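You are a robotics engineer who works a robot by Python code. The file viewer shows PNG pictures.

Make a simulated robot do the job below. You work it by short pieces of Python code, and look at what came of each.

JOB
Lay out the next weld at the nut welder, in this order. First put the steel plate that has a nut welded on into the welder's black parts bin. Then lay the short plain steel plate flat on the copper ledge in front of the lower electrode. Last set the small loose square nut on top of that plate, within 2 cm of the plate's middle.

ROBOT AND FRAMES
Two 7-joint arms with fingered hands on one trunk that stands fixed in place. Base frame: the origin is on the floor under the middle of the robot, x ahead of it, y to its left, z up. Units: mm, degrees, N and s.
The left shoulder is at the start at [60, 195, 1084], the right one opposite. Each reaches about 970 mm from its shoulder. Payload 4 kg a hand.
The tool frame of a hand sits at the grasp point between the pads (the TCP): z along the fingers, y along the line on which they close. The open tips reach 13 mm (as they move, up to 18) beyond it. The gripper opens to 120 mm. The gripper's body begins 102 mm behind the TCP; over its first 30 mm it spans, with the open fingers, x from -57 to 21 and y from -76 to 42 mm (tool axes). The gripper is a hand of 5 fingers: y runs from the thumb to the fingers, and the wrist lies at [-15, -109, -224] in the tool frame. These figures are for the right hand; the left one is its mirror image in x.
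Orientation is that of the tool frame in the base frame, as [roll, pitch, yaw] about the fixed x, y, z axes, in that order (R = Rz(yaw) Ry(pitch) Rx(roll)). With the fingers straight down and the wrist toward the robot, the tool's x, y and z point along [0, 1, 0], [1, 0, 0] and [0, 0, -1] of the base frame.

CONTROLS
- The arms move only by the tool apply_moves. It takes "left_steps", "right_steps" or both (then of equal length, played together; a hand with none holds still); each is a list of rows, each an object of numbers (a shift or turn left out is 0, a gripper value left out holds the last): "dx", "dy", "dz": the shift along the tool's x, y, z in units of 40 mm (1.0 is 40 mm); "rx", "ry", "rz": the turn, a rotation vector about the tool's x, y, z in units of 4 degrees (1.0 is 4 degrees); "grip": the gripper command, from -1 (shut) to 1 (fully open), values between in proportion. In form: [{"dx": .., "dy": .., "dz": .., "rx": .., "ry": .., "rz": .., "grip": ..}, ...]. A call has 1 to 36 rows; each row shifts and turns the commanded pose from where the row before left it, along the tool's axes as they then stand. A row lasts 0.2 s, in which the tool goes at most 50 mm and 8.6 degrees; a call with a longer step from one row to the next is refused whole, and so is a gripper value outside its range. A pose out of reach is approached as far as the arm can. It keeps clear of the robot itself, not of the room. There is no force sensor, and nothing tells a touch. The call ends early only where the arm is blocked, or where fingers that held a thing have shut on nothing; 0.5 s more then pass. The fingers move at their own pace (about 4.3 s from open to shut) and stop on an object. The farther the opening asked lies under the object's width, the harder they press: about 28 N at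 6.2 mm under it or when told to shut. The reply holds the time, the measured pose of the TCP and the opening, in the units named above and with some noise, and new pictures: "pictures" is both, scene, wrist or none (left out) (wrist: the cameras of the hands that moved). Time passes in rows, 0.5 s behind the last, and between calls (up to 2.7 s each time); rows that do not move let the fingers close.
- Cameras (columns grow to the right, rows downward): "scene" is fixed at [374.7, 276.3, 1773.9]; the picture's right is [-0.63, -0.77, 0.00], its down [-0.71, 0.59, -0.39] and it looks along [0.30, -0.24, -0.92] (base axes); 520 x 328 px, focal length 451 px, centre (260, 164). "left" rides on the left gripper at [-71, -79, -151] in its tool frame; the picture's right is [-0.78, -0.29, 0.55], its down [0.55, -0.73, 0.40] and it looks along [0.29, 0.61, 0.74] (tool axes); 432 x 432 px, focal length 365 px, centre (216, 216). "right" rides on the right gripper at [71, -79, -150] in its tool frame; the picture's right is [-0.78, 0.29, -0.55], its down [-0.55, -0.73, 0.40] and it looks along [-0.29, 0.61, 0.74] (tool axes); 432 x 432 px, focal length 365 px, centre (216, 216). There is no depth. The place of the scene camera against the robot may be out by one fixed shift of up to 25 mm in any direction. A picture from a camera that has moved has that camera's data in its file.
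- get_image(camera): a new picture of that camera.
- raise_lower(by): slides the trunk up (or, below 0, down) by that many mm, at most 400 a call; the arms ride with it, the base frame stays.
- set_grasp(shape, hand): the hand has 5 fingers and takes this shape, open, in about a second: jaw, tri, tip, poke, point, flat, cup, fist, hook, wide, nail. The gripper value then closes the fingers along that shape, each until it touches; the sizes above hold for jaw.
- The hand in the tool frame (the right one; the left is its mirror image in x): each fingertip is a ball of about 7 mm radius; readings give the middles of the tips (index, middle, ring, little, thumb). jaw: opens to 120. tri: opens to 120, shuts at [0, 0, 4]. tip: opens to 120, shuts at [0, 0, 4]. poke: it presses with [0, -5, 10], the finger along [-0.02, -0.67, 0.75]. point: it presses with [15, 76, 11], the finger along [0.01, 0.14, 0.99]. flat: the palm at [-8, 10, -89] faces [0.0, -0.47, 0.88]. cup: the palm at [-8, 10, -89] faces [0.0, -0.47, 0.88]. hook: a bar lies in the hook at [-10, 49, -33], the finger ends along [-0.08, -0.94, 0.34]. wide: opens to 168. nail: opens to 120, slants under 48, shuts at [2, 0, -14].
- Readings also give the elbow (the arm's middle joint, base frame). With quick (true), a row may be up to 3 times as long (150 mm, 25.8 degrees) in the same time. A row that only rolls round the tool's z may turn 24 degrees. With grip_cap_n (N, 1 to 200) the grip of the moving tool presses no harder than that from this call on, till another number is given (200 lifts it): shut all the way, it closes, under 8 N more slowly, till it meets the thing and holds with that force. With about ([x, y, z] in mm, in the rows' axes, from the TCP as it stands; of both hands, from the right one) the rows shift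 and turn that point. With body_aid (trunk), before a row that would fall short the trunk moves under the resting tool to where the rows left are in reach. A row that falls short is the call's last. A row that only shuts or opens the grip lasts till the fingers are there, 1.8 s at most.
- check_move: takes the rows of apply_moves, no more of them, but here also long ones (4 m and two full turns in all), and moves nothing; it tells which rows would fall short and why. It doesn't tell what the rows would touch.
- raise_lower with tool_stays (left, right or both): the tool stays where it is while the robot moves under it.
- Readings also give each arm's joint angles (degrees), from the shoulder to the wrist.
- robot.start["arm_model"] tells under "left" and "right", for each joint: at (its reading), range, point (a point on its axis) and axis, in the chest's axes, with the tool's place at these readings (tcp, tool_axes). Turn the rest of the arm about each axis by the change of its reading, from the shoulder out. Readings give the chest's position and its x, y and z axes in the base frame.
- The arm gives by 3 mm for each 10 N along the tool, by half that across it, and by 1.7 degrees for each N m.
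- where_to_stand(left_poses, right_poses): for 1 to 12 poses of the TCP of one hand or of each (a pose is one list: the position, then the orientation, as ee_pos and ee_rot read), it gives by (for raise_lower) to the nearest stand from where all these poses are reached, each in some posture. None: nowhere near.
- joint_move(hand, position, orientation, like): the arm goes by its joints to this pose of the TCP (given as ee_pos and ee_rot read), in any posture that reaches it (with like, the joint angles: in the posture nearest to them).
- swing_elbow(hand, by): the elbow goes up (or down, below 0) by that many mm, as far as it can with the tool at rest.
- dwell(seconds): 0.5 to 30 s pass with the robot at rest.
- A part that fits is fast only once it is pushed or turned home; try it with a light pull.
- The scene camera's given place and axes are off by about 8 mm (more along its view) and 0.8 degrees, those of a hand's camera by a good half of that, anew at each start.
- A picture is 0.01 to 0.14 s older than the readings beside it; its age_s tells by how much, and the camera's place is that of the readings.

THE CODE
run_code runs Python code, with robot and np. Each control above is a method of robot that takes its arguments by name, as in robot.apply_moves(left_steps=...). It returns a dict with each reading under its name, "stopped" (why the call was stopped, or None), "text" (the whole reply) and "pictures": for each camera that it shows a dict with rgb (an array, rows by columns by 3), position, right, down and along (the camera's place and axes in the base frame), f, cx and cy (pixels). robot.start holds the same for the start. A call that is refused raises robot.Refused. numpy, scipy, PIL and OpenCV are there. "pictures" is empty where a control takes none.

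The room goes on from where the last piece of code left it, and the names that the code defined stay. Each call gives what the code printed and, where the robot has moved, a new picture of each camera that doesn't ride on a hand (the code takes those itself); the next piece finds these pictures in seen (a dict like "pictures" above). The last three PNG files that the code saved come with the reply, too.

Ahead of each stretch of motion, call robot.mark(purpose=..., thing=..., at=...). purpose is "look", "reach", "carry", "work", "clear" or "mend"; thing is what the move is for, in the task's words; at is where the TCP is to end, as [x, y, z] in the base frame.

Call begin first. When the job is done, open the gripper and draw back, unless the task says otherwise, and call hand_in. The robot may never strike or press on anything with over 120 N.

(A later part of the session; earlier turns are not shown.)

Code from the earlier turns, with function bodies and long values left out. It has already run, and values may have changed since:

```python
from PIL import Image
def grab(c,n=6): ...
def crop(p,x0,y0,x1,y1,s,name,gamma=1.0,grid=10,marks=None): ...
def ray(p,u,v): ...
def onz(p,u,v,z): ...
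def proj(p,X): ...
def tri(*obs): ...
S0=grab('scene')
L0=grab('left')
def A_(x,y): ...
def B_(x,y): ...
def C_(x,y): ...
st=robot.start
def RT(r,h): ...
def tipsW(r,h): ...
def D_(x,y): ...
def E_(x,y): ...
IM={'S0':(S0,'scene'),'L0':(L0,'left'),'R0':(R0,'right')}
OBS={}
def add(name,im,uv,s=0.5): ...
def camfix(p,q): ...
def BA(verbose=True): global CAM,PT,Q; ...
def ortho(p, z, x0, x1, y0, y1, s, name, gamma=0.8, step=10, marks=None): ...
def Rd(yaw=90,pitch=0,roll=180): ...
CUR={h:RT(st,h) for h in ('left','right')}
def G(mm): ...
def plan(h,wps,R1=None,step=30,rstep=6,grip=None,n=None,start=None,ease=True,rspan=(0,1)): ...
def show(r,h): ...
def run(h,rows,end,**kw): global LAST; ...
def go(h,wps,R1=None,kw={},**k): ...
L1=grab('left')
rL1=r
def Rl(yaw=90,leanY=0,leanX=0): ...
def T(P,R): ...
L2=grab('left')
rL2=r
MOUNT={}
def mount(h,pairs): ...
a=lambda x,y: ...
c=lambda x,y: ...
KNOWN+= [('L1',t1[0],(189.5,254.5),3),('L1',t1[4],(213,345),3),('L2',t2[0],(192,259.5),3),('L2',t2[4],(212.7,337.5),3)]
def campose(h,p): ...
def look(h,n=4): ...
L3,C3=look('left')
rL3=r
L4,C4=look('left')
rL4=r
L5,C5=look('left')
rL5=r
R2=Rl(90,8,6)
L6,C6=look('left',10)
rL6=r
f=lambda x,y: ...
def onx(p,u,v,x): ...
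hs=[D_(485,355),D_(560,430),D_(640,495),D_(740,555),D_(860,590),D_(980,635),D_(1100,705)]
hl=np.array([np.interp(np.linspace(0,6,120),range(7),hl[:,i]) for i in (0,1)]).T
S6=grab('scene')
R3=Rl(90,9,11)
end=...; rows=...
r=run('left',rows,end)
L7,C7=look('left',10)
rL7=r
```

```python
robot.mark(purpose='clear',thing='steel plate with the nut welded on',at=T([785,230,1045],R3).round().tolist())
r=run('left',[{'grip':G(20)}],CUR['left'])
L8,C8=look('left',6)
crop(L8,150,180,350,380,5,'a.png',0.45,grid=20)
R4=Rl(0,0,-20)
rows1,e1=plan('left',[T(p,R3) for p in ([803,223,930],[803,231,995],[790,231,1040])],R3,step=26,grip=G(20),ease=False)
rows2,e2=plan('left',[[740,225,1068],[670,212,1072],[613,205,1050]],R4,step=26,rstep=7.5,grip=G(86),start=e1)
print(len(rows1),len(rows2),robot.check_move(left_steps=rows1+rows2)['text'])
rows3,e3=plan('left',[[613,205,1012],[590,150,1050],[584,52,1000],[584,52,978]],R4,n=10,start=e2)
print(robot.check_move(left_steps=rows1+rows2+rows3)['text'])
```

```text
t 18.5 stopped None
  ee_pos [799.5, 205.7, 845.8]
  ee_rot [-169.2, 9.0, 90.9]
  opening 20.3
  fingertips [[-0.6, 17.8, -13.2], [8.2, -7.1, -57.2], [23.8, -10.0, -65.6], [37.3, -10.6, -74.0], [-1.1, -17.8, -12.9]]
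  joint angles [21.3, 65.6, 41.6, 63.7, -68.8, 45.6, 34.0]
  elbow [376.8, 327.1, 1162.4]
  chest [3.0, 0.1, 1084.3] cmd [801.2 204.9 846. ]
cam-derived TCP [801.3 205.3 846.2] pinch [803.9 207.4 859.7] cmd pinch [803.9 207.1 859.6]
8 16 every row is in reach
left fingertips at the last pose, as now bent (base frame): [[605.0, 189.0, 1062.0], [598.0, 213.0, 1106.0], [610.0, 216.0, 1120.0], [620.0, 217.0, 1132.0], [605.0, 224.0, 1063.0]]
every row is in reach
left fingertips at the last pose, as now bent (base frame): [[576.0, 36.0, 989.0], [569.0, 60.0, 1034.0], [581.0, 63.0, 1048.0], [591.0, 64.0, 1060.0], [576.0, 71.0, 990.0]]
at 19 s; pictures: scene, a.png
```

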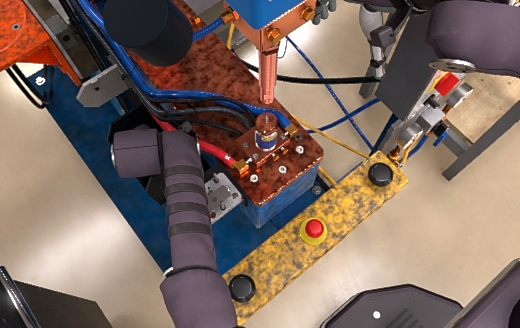

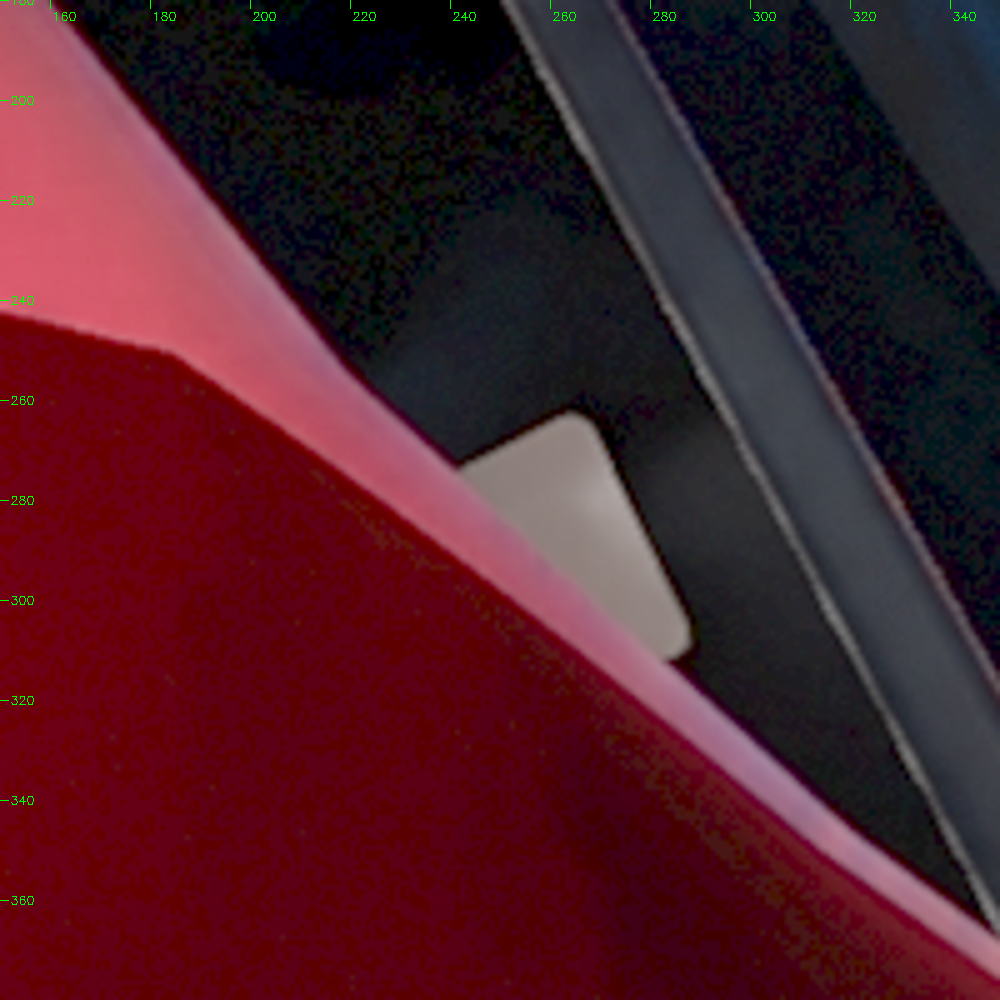

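```python
r=go('left',[T(p,R3) for p in ([803,223,930],[803,231,995],[790,231,1040])],R3,step=28,grip=G(20))
L9,C9=look('left',4)
robot.mark(purpose='reach',thing='short plain steel plate',at=[613,205,1013])
r=go('left',[[740,225,1068],[670,212,1072],[613,205,1052]],R4,step=26,rstep=7.5,grip=G(86))
L10,C10=look('left',6);rL10=r
crop(L9,100,100,400,400,3,'a.png',0.5,grid=20)
crop(L10,0,0,432,432,3,'b.png',0.8,grid=20,marks=[proj(C10,PT[k]) for k in PT if k.startswith('p') or k=='hole']+[proj(C10,X) for X in tipsW(r,'left')[[0,4]]])
print(tipsW(r,'left').round(1))
```

```text
t 21.2 stopped None
  ee_pos [783.8, 230.6, 1026.6]
  ee_rot [-169.3, 9.0, 90.9]
  opening 20.3
  fingertips [[-0.6, 17.8, -13.2], [7.9, -7.2, -55.8], [23.8, -10.0, -65.6], [37.8, -10.7, -73.4], [-1.1, -17.8, -12.9]]
  joint angles [18.9, 53.7, 49.4, 57.3, -59.9, 62.9, 26.1]
  elbow [352.5, 324.0, 1237.8]
  chest [2.9, 0.2, 1084.1] cmd [ 787.3  228.8 1026.4]
cam-derived TCP [ 783.9  230.3 1028.6] pinch [ 786.4  232.5 1042.2] cmd pinch [ 790.  231. 1040.]
t 24.9 stopped None
  ee_pos [614.5, 205.2, 1050.8]
  ee_rot [179.9, -20.0, -0.1]
  opening 83.8
  fingertips [[0.0, 49.7, 3.8], [7.9, -7.2, -55.8], [23.8, -10.0, -65.6], [37.8, -10.7, -73.4], [-0.3, -50.9, 3.9]]
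  joint angles [60.5, 47.8, 91.9, 103.1, -44.4, 58.5, -60.6]
  elbow [221.8, 470.7, 1239.4]
  chest [2.3, 0.5, 1084.5] cmd [ 613.  205. 1052.]
cam-derived TCP [ 615.2  204.4 1051.3] pinch [ 610.4  204.4 1064.5] cmd pinch [ 608.2  205.  1065.2]
[[ 615.7  155.5 1047.3]
 [ 602.9  212.5 1105.9]
 [ 614.5  215.3 1120.6]
 [ 624.9  216.  1132.7]
 [ 615.7  256.1 1046.9]]
at 25 s; pictures: scene, a.png, b.png
```

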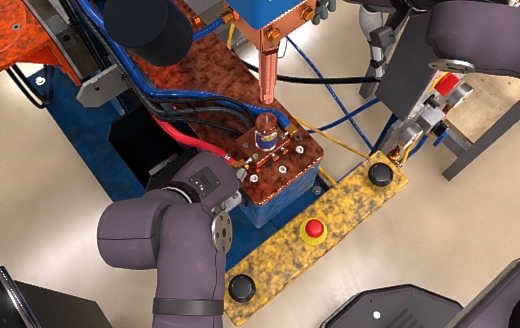

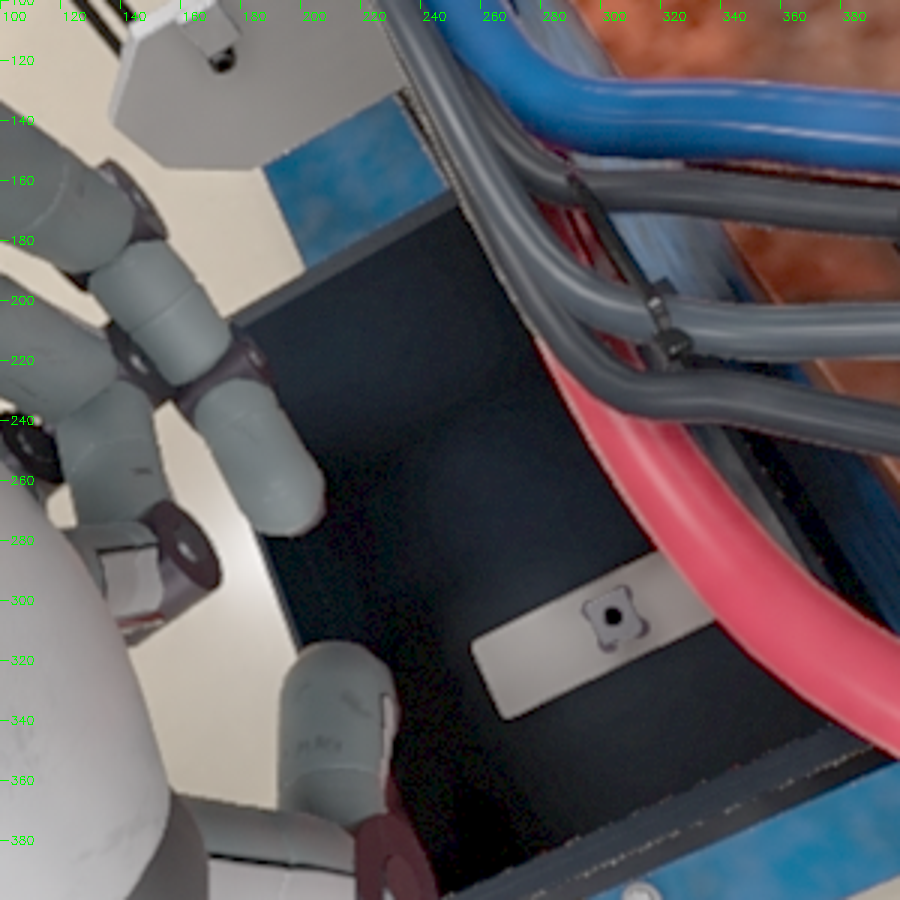

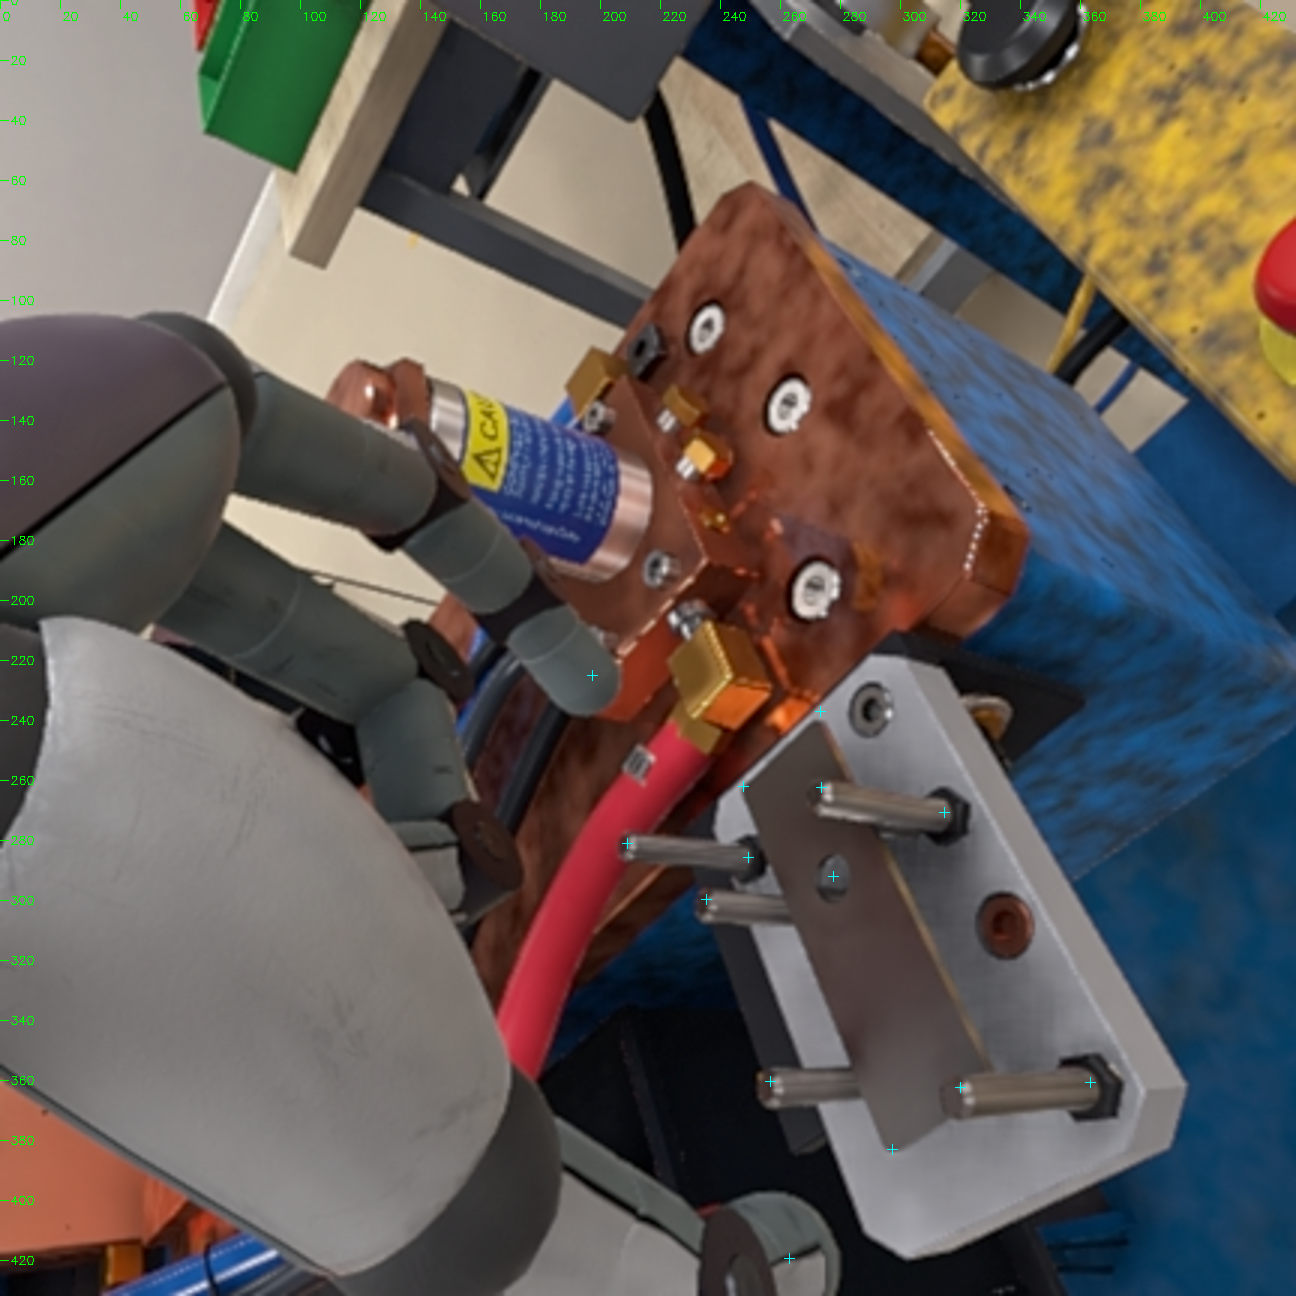

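```python
crop(L10,195,215,385,400,7,'a.png',0.75)
crop(L10,175,90,295,250,8,'b.png',0.65,marks=[proj(C10,PT[k]) for k in ('nut','boltR','boltL','blockcorner','blockcornerR','brassR_near','brassR_far')])
ortho(C10,1006.6,580,660,150,260,10,'c.png',0.7)
```

```text
at 25 s; pictures: a.png, b.png, c.png
```

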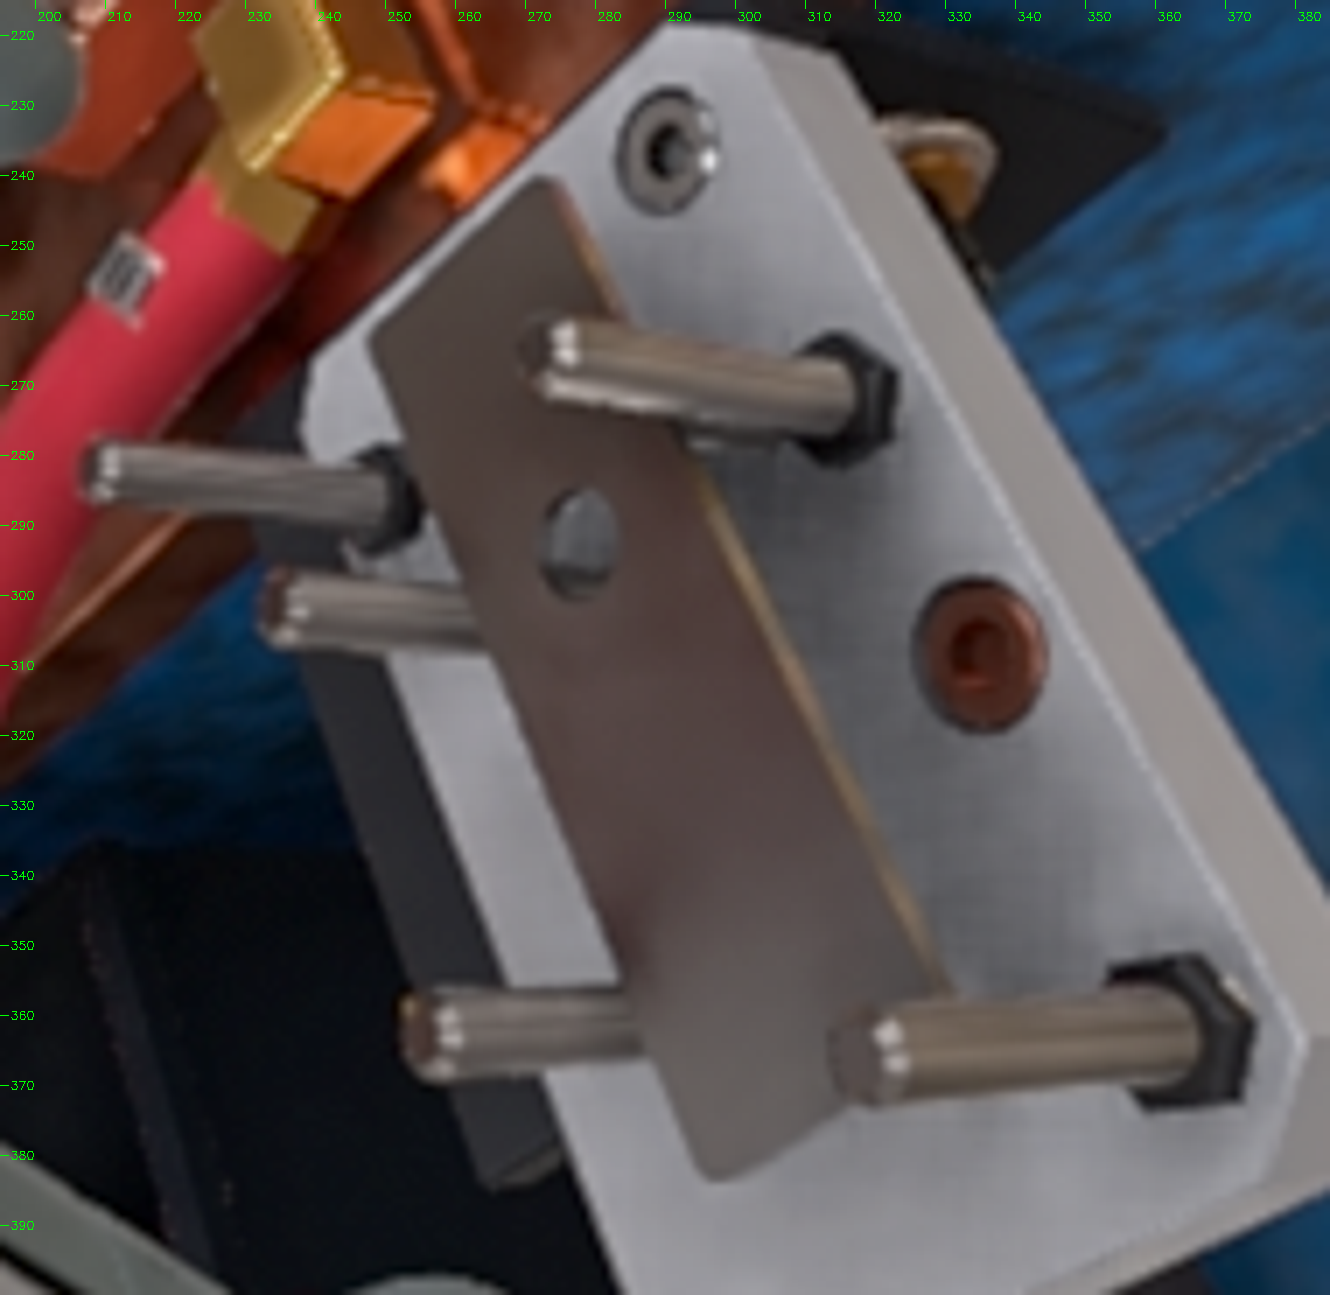

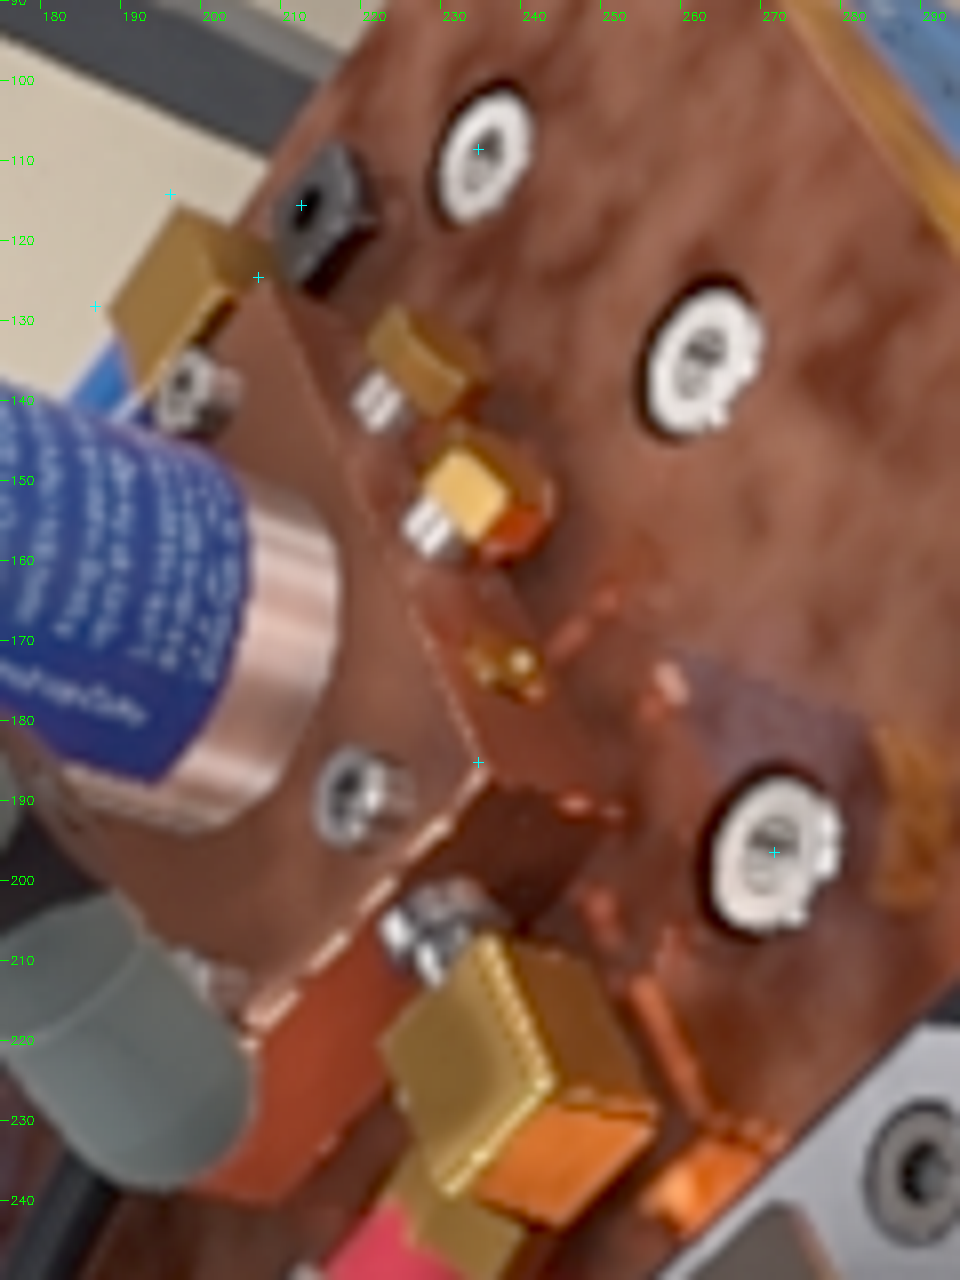

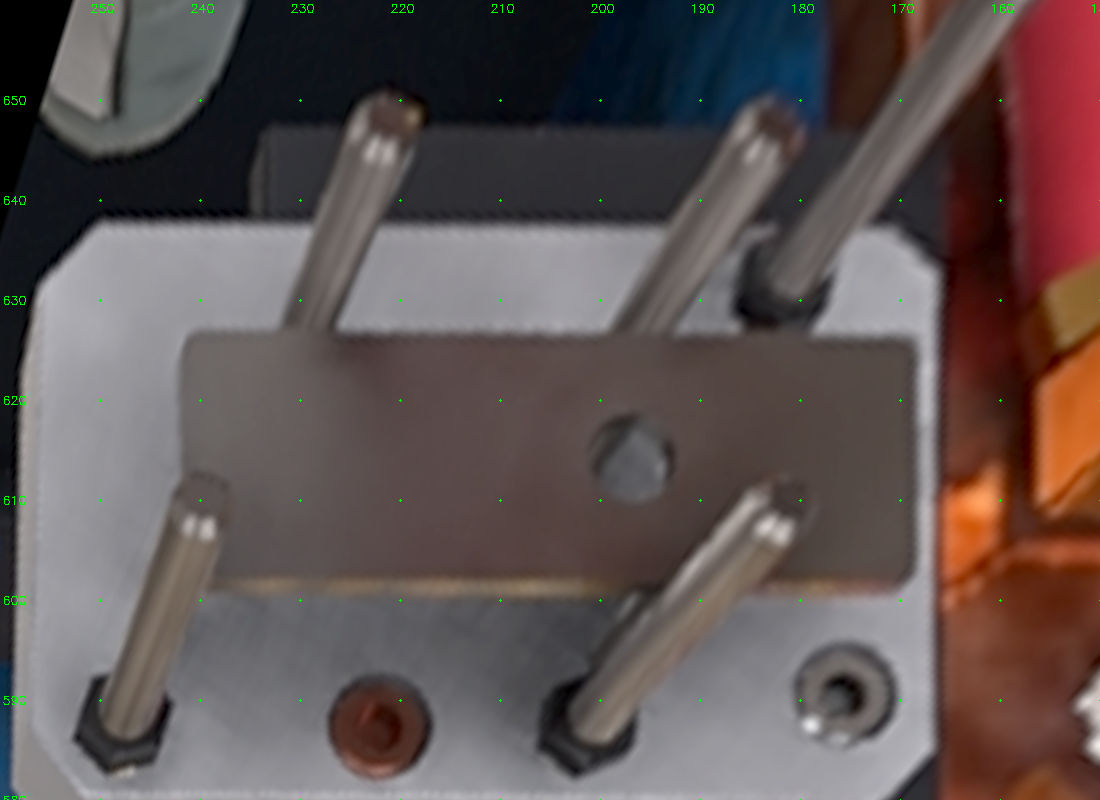

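```python
IM['L10']=(L10,'left')
a=lambda x,y:(195+x/7,215+y/7);b=lambda x,y:(175+x/8,90+y/8)
for k,uv in {'hole':a(579,543),'red':a(979,654),'screw':a(667,151),'pp_farR':a(363,338),'pp_nearR':a(540,168),'pp_farL':a(702,1192),'pin4top':a(420,1033),'pin5top':a(275,607),'pin3top':a(853,1058),'pin2top':a(538,350),'pin1top':a(92,470),
 'nut':b(307,209),'boltR':b(486,156),'boltL':b(772,854),'blockcorner':b(487,773),'brassR_near':b(180,205),'brassR_far':b(104,309),'blockcornerR':b(263,283),'brassfar':b(380,1045)}.items(): add(k,'L10',uv,1.5 if 'pin' in k else 0.6)
for k in ('pp_farL','pp_farR','pp_nearR','wp_farL','wp_nearL','wp_farR','wp_nearR'):
    OBS[k]['S0']=OBS[k]['S0'][:2]+(1.0,)
t10=tipsW(rL10,'left');KNOWN+=[('L10',t10[0],(194.8,227),3)]
BA()
mount('left',[(st,L0),(rL1,L1),(rL2,L2),(rL3,L3),(rL4,L4),(rL5,L5),(rL6,L6),(rL7,L7),(rL10,L10)]);print(MOUNT['left'][1])
ortho(CAM['L10'],PT['hole'][2],580,660,150,260,10,'c.png',0.7)
```

```text
cost 39.90137009066681
[[-7.87  7.64 10.32 -0.65 -0.21 -0.17]
 [ 2.89  0.18  7.49 -0.08 -0.22 -0.48]
 [-0.06 -1.81  4.73  0.19  0.24 -0.02]]
[[2.84 3.62 2.03 0.26 0.21 0.18]
 [0.63 0.75 0.98 0.15 0.11 0.16]
 [1.57 1.19 2.35 0.22 0.27 0.25]]
boltL [613.  109.1 964.9] [0.6 0.5 1.2] {'S0': 0.2, 'L0': 0.3, 'L2': 0.2, 'L10': 0.2}
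wp_farL [591.5 125.5 969.2] [0.7 0.6 1.3] {'S0': 0.1, 'L0': 0.7, 'L1': 0.1, 'L2': 0.4}
wp_nearL [566.  125.8 969.2] [0.7 0.6 1.3] {'S0': 1.6, 'L0': 0.6, 'L1': 0.2, 'L2': 0.5}
blockcorner [625.3  92.5 985.5] [0.7 0.6 1.2] {'S0': 0.3, 'L0': 0.4, 'L1': 0.1, 'L10': 0.6}
blockscrew [637.9  85.4 989.2] [1.2 0.6 1.9] {'S0': 0.1, 'L0': 0.3, 'L1': 0.3}
brassfar [651.1 105.4 984.3] [0.8 0.6 1.3] {'S0': 0.3, 'L0': 0.2, 'L1': 0.3, 'L10': 0.2}
red [598.6 214.2 986.2] [0.8 0.5 1.3] {'S0': 0.1, 'L0': 0.1, 'L1': 0.2, 'L10': 0.0}
screw [602.5 161.3 985.9] [0.7 0.5 1.3] {'S0': 0.1, 'L0': 0.1, 'L1': 0.0, 'L10': 0.1}
hole [ 614.   196.7 1006.9] [0.8 0.5 1.2] {'S0': 0.0, 'L0': 0.4, 'L1': 0.4, 'L10': 0.5}
pp_farL [ 626.6  241.6 1007.2] [1.1 0.6 1.5] {'S0': 0.6, 'L0': 0.3, 'L10': 0.2}
pp_farR [ 626.2  168.  1006.7] [0.8 0.5 1.2] {'S0': 0.4, 'L0': 0.4, 'L1': 0.4, 'L10': 0.1}
pp_nearR [ 601.6  167.9 1006.4] [0.7 0.5 1.2] {'S0': 0.7, 'L0': 0.3, 'L1': 0.9, 'L10': 0.5}
pin1top [ 646.2  170.4 1023.8] [1.1 0.7 1.4] {'S0': 0.4, 'L0': 0.2, 'L1': 0.1, 'L10': 0.3}
pin1base [646.3 170.6 989.4] [1.5 0.8 2. ] {'S0': 0.2, 'L0': 0.2, 'L1': 0.1}
pin2top [ 597.1  191.9 1023.6] [0.9 0.6 1.3] {'S0': 0.2, 'L0': 0.6, 'L1': 0.2, 'L10': 0.9}
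pin2base [597.5 192.1 989.3] [1.3 0.8 2. ] {'S0': 0.2, 'L0': 0.2, 'L1': 0.2}
pin3top [ 597.3  243.8 1023.9] [1.  0.6 1.4] {'S0': 0.3, 'L0': 0.9, 'L1': 0.4, 'L10': 1.3}
pin3base [597.7 244.  989.5] [1.3 1.  2. ] {'S0': 0.1, 'L0': 0.3, 'L1': 0.3}
pin4top [ 630.3  227.6 1024.8] [1.4 0.6 1.9] {'S0': 0.1, 'L0': 0.1, 'L10': 0.5}
pin5top [ 630.4  193.4 1024.2] [1.2 0.7 1.5] {'S0': 0.3, 'L0': 0.3, 'L1': 0.2, 'L10': 0.4}
electip [ 649.7   49.9 1091.7] [0.9 0.5 1. ] {'S0': 0.2, 'L0': 0.5, 'L1': 0.6, 'L2': 0.2}
bin_nearTopL [740.  258.9 960.1] [2.5 0.9 3.5] {'S0': 0.2, 'L0': 0.1}
bin_nearLowL [740.2 280.5 919.3] [4.7 1.6 7.1] {'S0': 0.1, 'L0': 0.1}
bin_farTopL [884.4 257.  958.6] [3.4 1.5 3. ] {'S0': 0.4, 'L0': 0.4, 'L1': 0.1}
bin_farLowL [880.7 280.2 922.4] [5.9 1.8 7. ] {'S0': 0.0, 'L0': 0.0}
bin_nearInR [749.1 172.1 952. ] [6.6 1.8 8.6] {'S0': 2.3, 'L0': 1.6}
brk_hole [1004.   233.3  917.1] [3.5 1.4 3.2] {'S0': 0.2, 'L0': 0.1, 'L1': 0.1}
clamp [668.8 125.5 990.8] [4.1 1.6 6.2] {'S0': 0.7, 'L0': 0.4}
blockfarL [689.3  93.1 985.9] [0.9 0.6 1.3] {'S0': 0.6, 'L0': 0.4, 'L1': 0.3, 'L2': 0.2}
blockscrew2 [668.6  85.8 989.8] [1.4 0.6 1.9] {'S0': 0.3, 'L0': 0.1, 'L1': 0.1}
orscrew [1227.1  291.6  953. ] [6.3 2.5 3.9] {'S0': 0.7, 'L0': 0.3, 'L1': 0.2}
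basebolt [ 691.1 -260.9   31.7] [ 7.7 12.5 48.5] {'S0': 0.1, 'R0': 0.1}
brassR_far [649.  -14.3 985.3] [0.8 0.7 1.3] {'S0': 0.3, 'R0': 0.1, 'L1': 0.3, 'L2': 0.4, 'L10': 0.6}
brassR_near [631.6 -14.2 985.1] [0.8 0.7 1.3] {'S0': 0.3, 'R0': 0.1, 'L2': 0.1, 'L10': 0.4}
backcorner [992.   97.8 963. ] [9.7 2.2 7.2] {'L0': 1.6, 'R0': 1.1}
wp_farR [590.2  51.2 969.3] [0.8 0.5 1.4] {'L1': 1.0, 'S0': 0.7, 'L2': 0.7}
wp_nearR [565.3  51.5 969.2] [0.7 0.5 1.4] {'L1': 0.7, 'S0': 0.9, 'L2': 0.5}
wnut [578.6  80.5 974. ] [0.9 0.5 1.8] {'L1': 0.4, 'S0': 0.0, 'L2': 0.2}
brassR_nearL [631.6   4.  985.1] [0.9 0.6 1.4] {'L1': 0.2, 'S0': 0.4, 'L2': 0.4}
blockcornerR [624.6  12.2 985.7] [0.7 0.6 1.2] {'L1': 0.4, 'S0': 0.2, 'L2': 0.2, 'L10': 0.1}
brassR_farL [648.9   4.3 985.3] [0.9 0.6 1.4] {'L2': 0.5, 'L1': 0.3, 'R0': 0.1}
blockfarR [688.9  11.5 985.7] [1.1 0.6 1.3] {'L2': 0.2, 'L1': 0.2}
nut [623.1  -8.4 973.3] [0.8 0.7 1.4] {'L2': 0.1, 'S0': 0.2, 'L10': 0.1}
boltR [603.2   3.4 965. ] [0.7 0.7 1.4] {'L2': 0.2, 'S0': 0.2, 'L10': 0.2}
[[ -71.2  -80.2 -149.7]
 [ -71.6  -78.5 -149.5]
 [ -70.6  -77.9 -149.3]
 [ -70.6  -76.7 -149.9]
 [ -71.9  -77.5 -150. ]
 [ -70.   -76.8 -149.7]
 [ -70.3  -78.6 -149.5]
 [ -72.1  -77.2 -149.9]
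 [ -70.3  -77.9 -149.9]] [array([-0.,  0.,  0.]), array([-0.01,  0.03, -0.05]), array([-0.18,  0.06,  0.03]), array([-0.26,  0.17, -0.03]), array([-0.1 ,  0.04,  0.06]), array([-0.21,  0.01,  0.07]), array([-0.25,  0.09, -0.04]), array([-0.13, -0.12, -0.06]), array([-0.12,  0.08,  0.01])]
[ -70.9616958   -77.92816676 -149.72478738]
at 25 s; pictures: c.png
```

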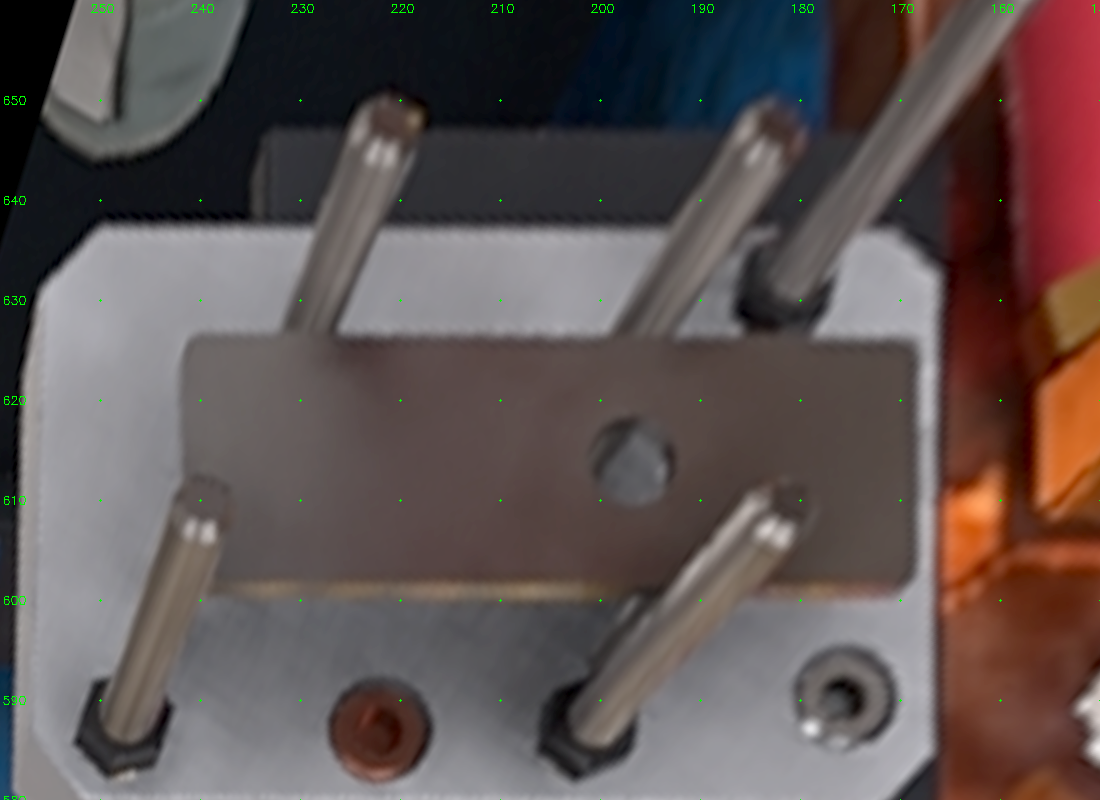

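```python
def tips(h,r,p):
    R,t=campose(h,p);R2_,t2_=RT(r,h);t=(2*t+t2_)/3
    f=np.array(r[h+'_fingertips'])[[0,4]];return t+f@R.T
tp=tips('left',rL10,L10);print(tp.round(1))
d=np.array([613.9,205,1008.6])-tp.mean(0);print(d)
P=CUR['left'][1]
r=go('left',[P+[d[0],d[1],d[2]/2],P+d],R4,step=11,grip=G(86))
L11,C11=look('left',6);rL11=r
tp=tips('left',r,L11);print(tp.round(1))
crop(L11,130,190,350,432,5,'a.png',0.7,grid=20,marks=[proj(C11,X) for X in tp]+[proj(C11,[613.9,168.2,1006.9]),proj(C11,[613.9,241.7,1006.9])])
```

```text
[[ 616.   155.5 1047.5]
 [ 616.   256.1 1047.2]]
[ -2.11141443  -0.78029634 -38.7381167 ]
t 26.4 stopped None
  ee_pos [612.4, 203.0, 1011.3]
  ee_rot [179.9, -19.9, -0.1]
  opening 83.8
  fingertips [[0.0, 49.7, 3.8], [7.9, -7.2, -55.8], [23.8, -10.0, -65.6], [37.8, -10.7, -73.4], [-0.3, -50.9, 3.9]]
  joint angles [61.3, 49.1, 88.5, 106.7, -46.4, 54.0, -61.1]
  elbow [221.5, 476.9, 1226.8]
  chest [2.3, 0.5, 1084.5] cmd [ 613.1  203.7 1012.6]
cam-derived TCP [ 612.7  203.8 1011.2] pinch [ 608.   203.9 1024.4] cmd pinch [ 608.3  203.7 1025.7]
[[ 613.8  153.8 1007.8]
 [ 613.8  254.4 1007.4]]
at 26 s; pictures: scene, a.png
```

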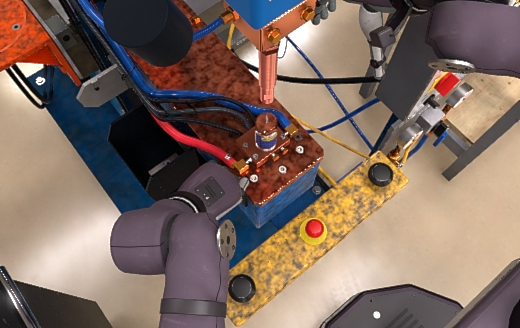

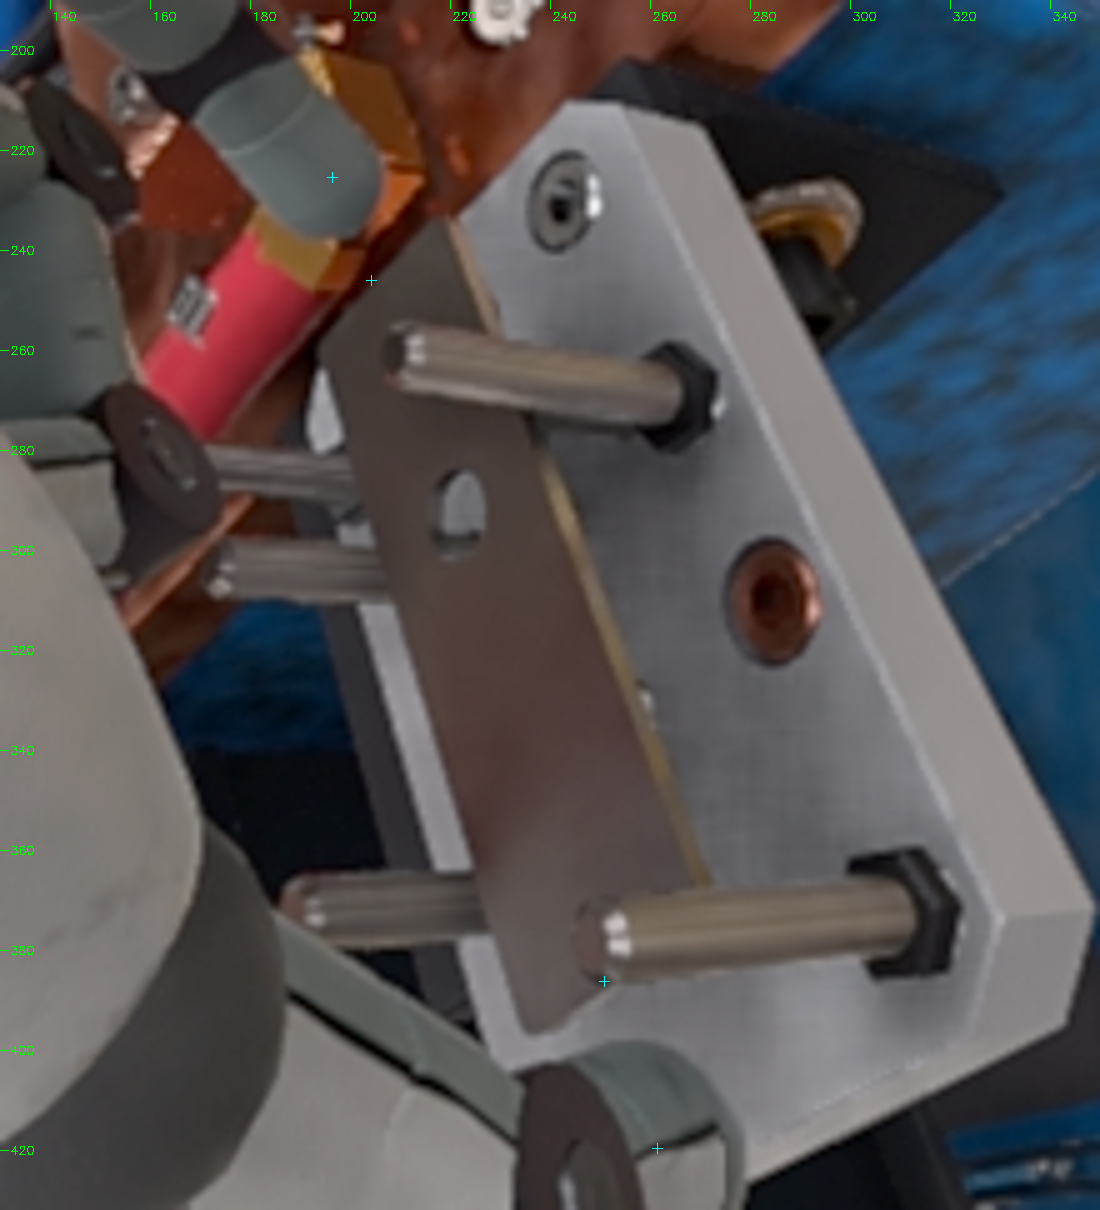

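```python
r=run('left',[{'grip':G(66)}],CUR['left'],grip_cap_n=9)
L12,C12=look('left',6);rL12=r
tp=tips('left',r,L12);print(tp.round(1))
crop(L12,130,190,350,432,5,'a.png',0.7,grid=20,marks=[proj(C12,X) for X in tp]+[proj(C12,[613.9,168.2,1006.9]),proj(C12,[613.9,241.7,1006.9]),proj(C12,PT['hole'])])
```

```text
t 27.7 stopped None
  ee_pos [611.9, 203.9, 1012.6]
  ee_rot [179.9, -20.0, 0.0]
  opening 69.3
  fingertips [[0.0, 38.3, 2.7], [8.6, -6.9, -63.5], [23.6, -9.0, -72.4], [38.3, -8.5, -78.6], [0.9, -40.2, 4.6]]
  joint angles [61.3, 49.0, 88.6, 106.6, -46.4, 54.1, -61.0]
  elbow [223.2, 476.2, 1225.7]
  chest [2.0, 0.6, 1085.6] cmd [ 612.7  203.8 1011.2]
cam-derived TCP [ 612.4  202.1 1013.7] pinch [ 607.6  202.2 1026.9] cmd pinch [ 607.9  203.8 1024.4]
[[ 613.   164.4 1010.8]
 [ 614.8  242.9 1009.3]]
at 28 s; pictures: scene, a.png
```

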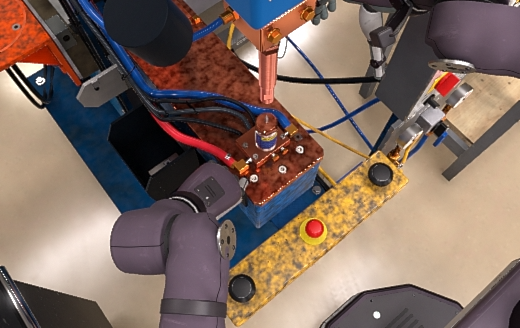

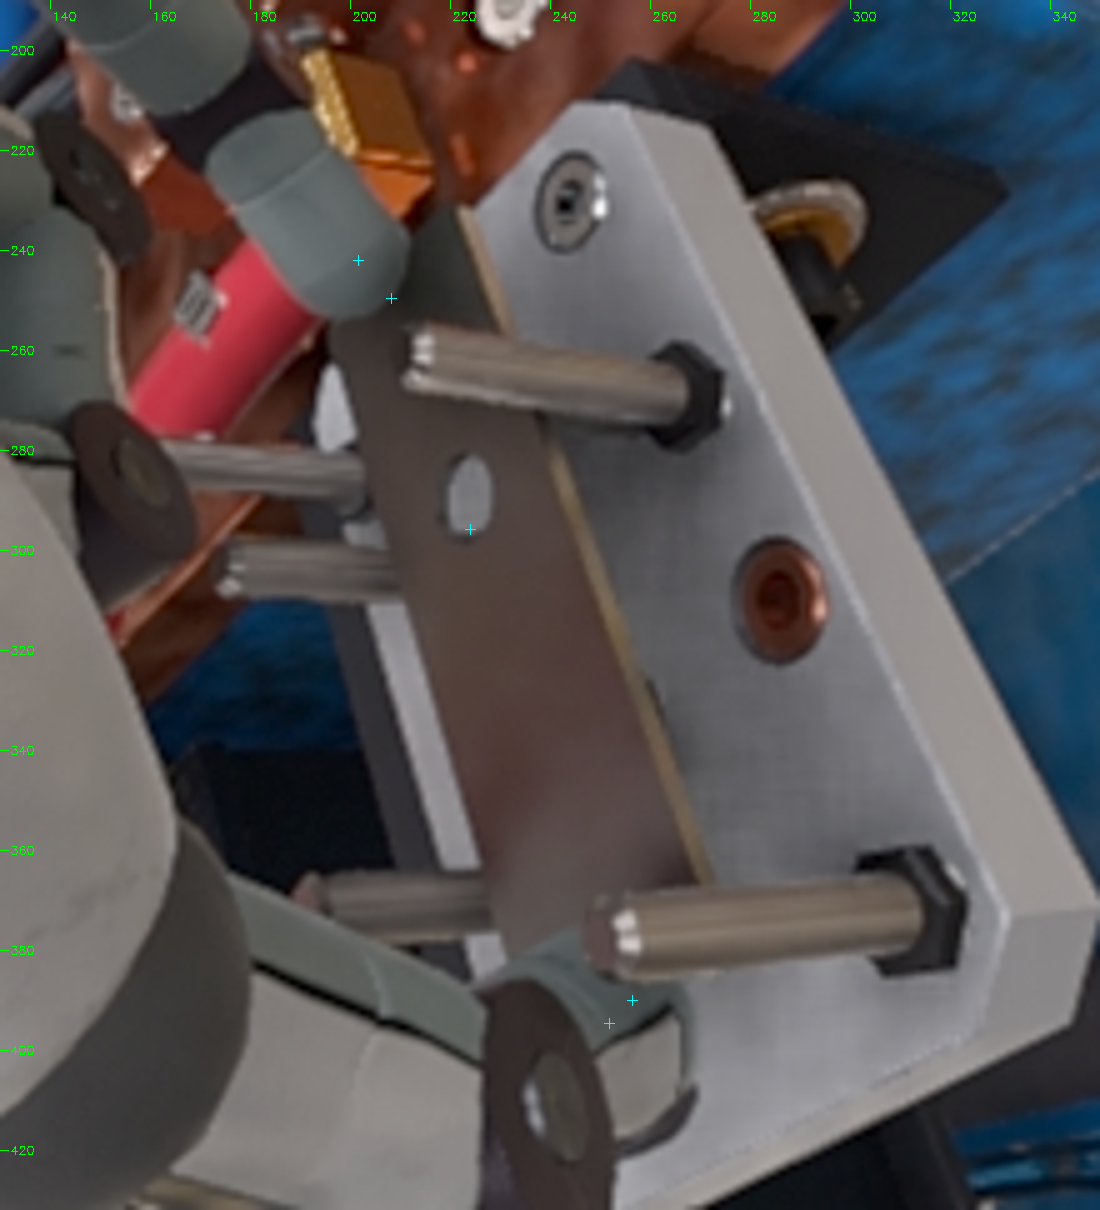

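```python
L13,C13=look('left',12)
def side(ps,box,s,name,gamma=0.55):
    x0,y0,x1,y1=box;o=[]
    for p in ps:
        crop(p,x0,y0,x1,y1,s,'/tmp/t.bmp',gamma);o.append(np.array(Image.open('/tmp/t.bmp')))
    Image.fromarray(np.hstack(o)).save(name)
side([L11,L13],(170,200,235,305),11,'a.png')
side([L11,L13],(215,350,290,432),10,'b.png')
print(robot.check_move(left_steps=[{'dz':0}])['text'])
```

```text
cam-derived TCP [ 612.4  202.1 1013.7] pinch [ 607.6  202.2 1026.9] cmd pinch [ 607.6  202.1 1026.9]
every row is in reach
left fingertips at the last pose, as now bent (base frame): [[613.0, 165.0, 1009.0], [598.0, 210.0, 1073.0], [610.0, 212.0, 1087.0], [620.0, 212.0, 1098.0], [614.0, 244.0, 1008.0]]
at 28 s; pictures: scene, a.png, b.png
```

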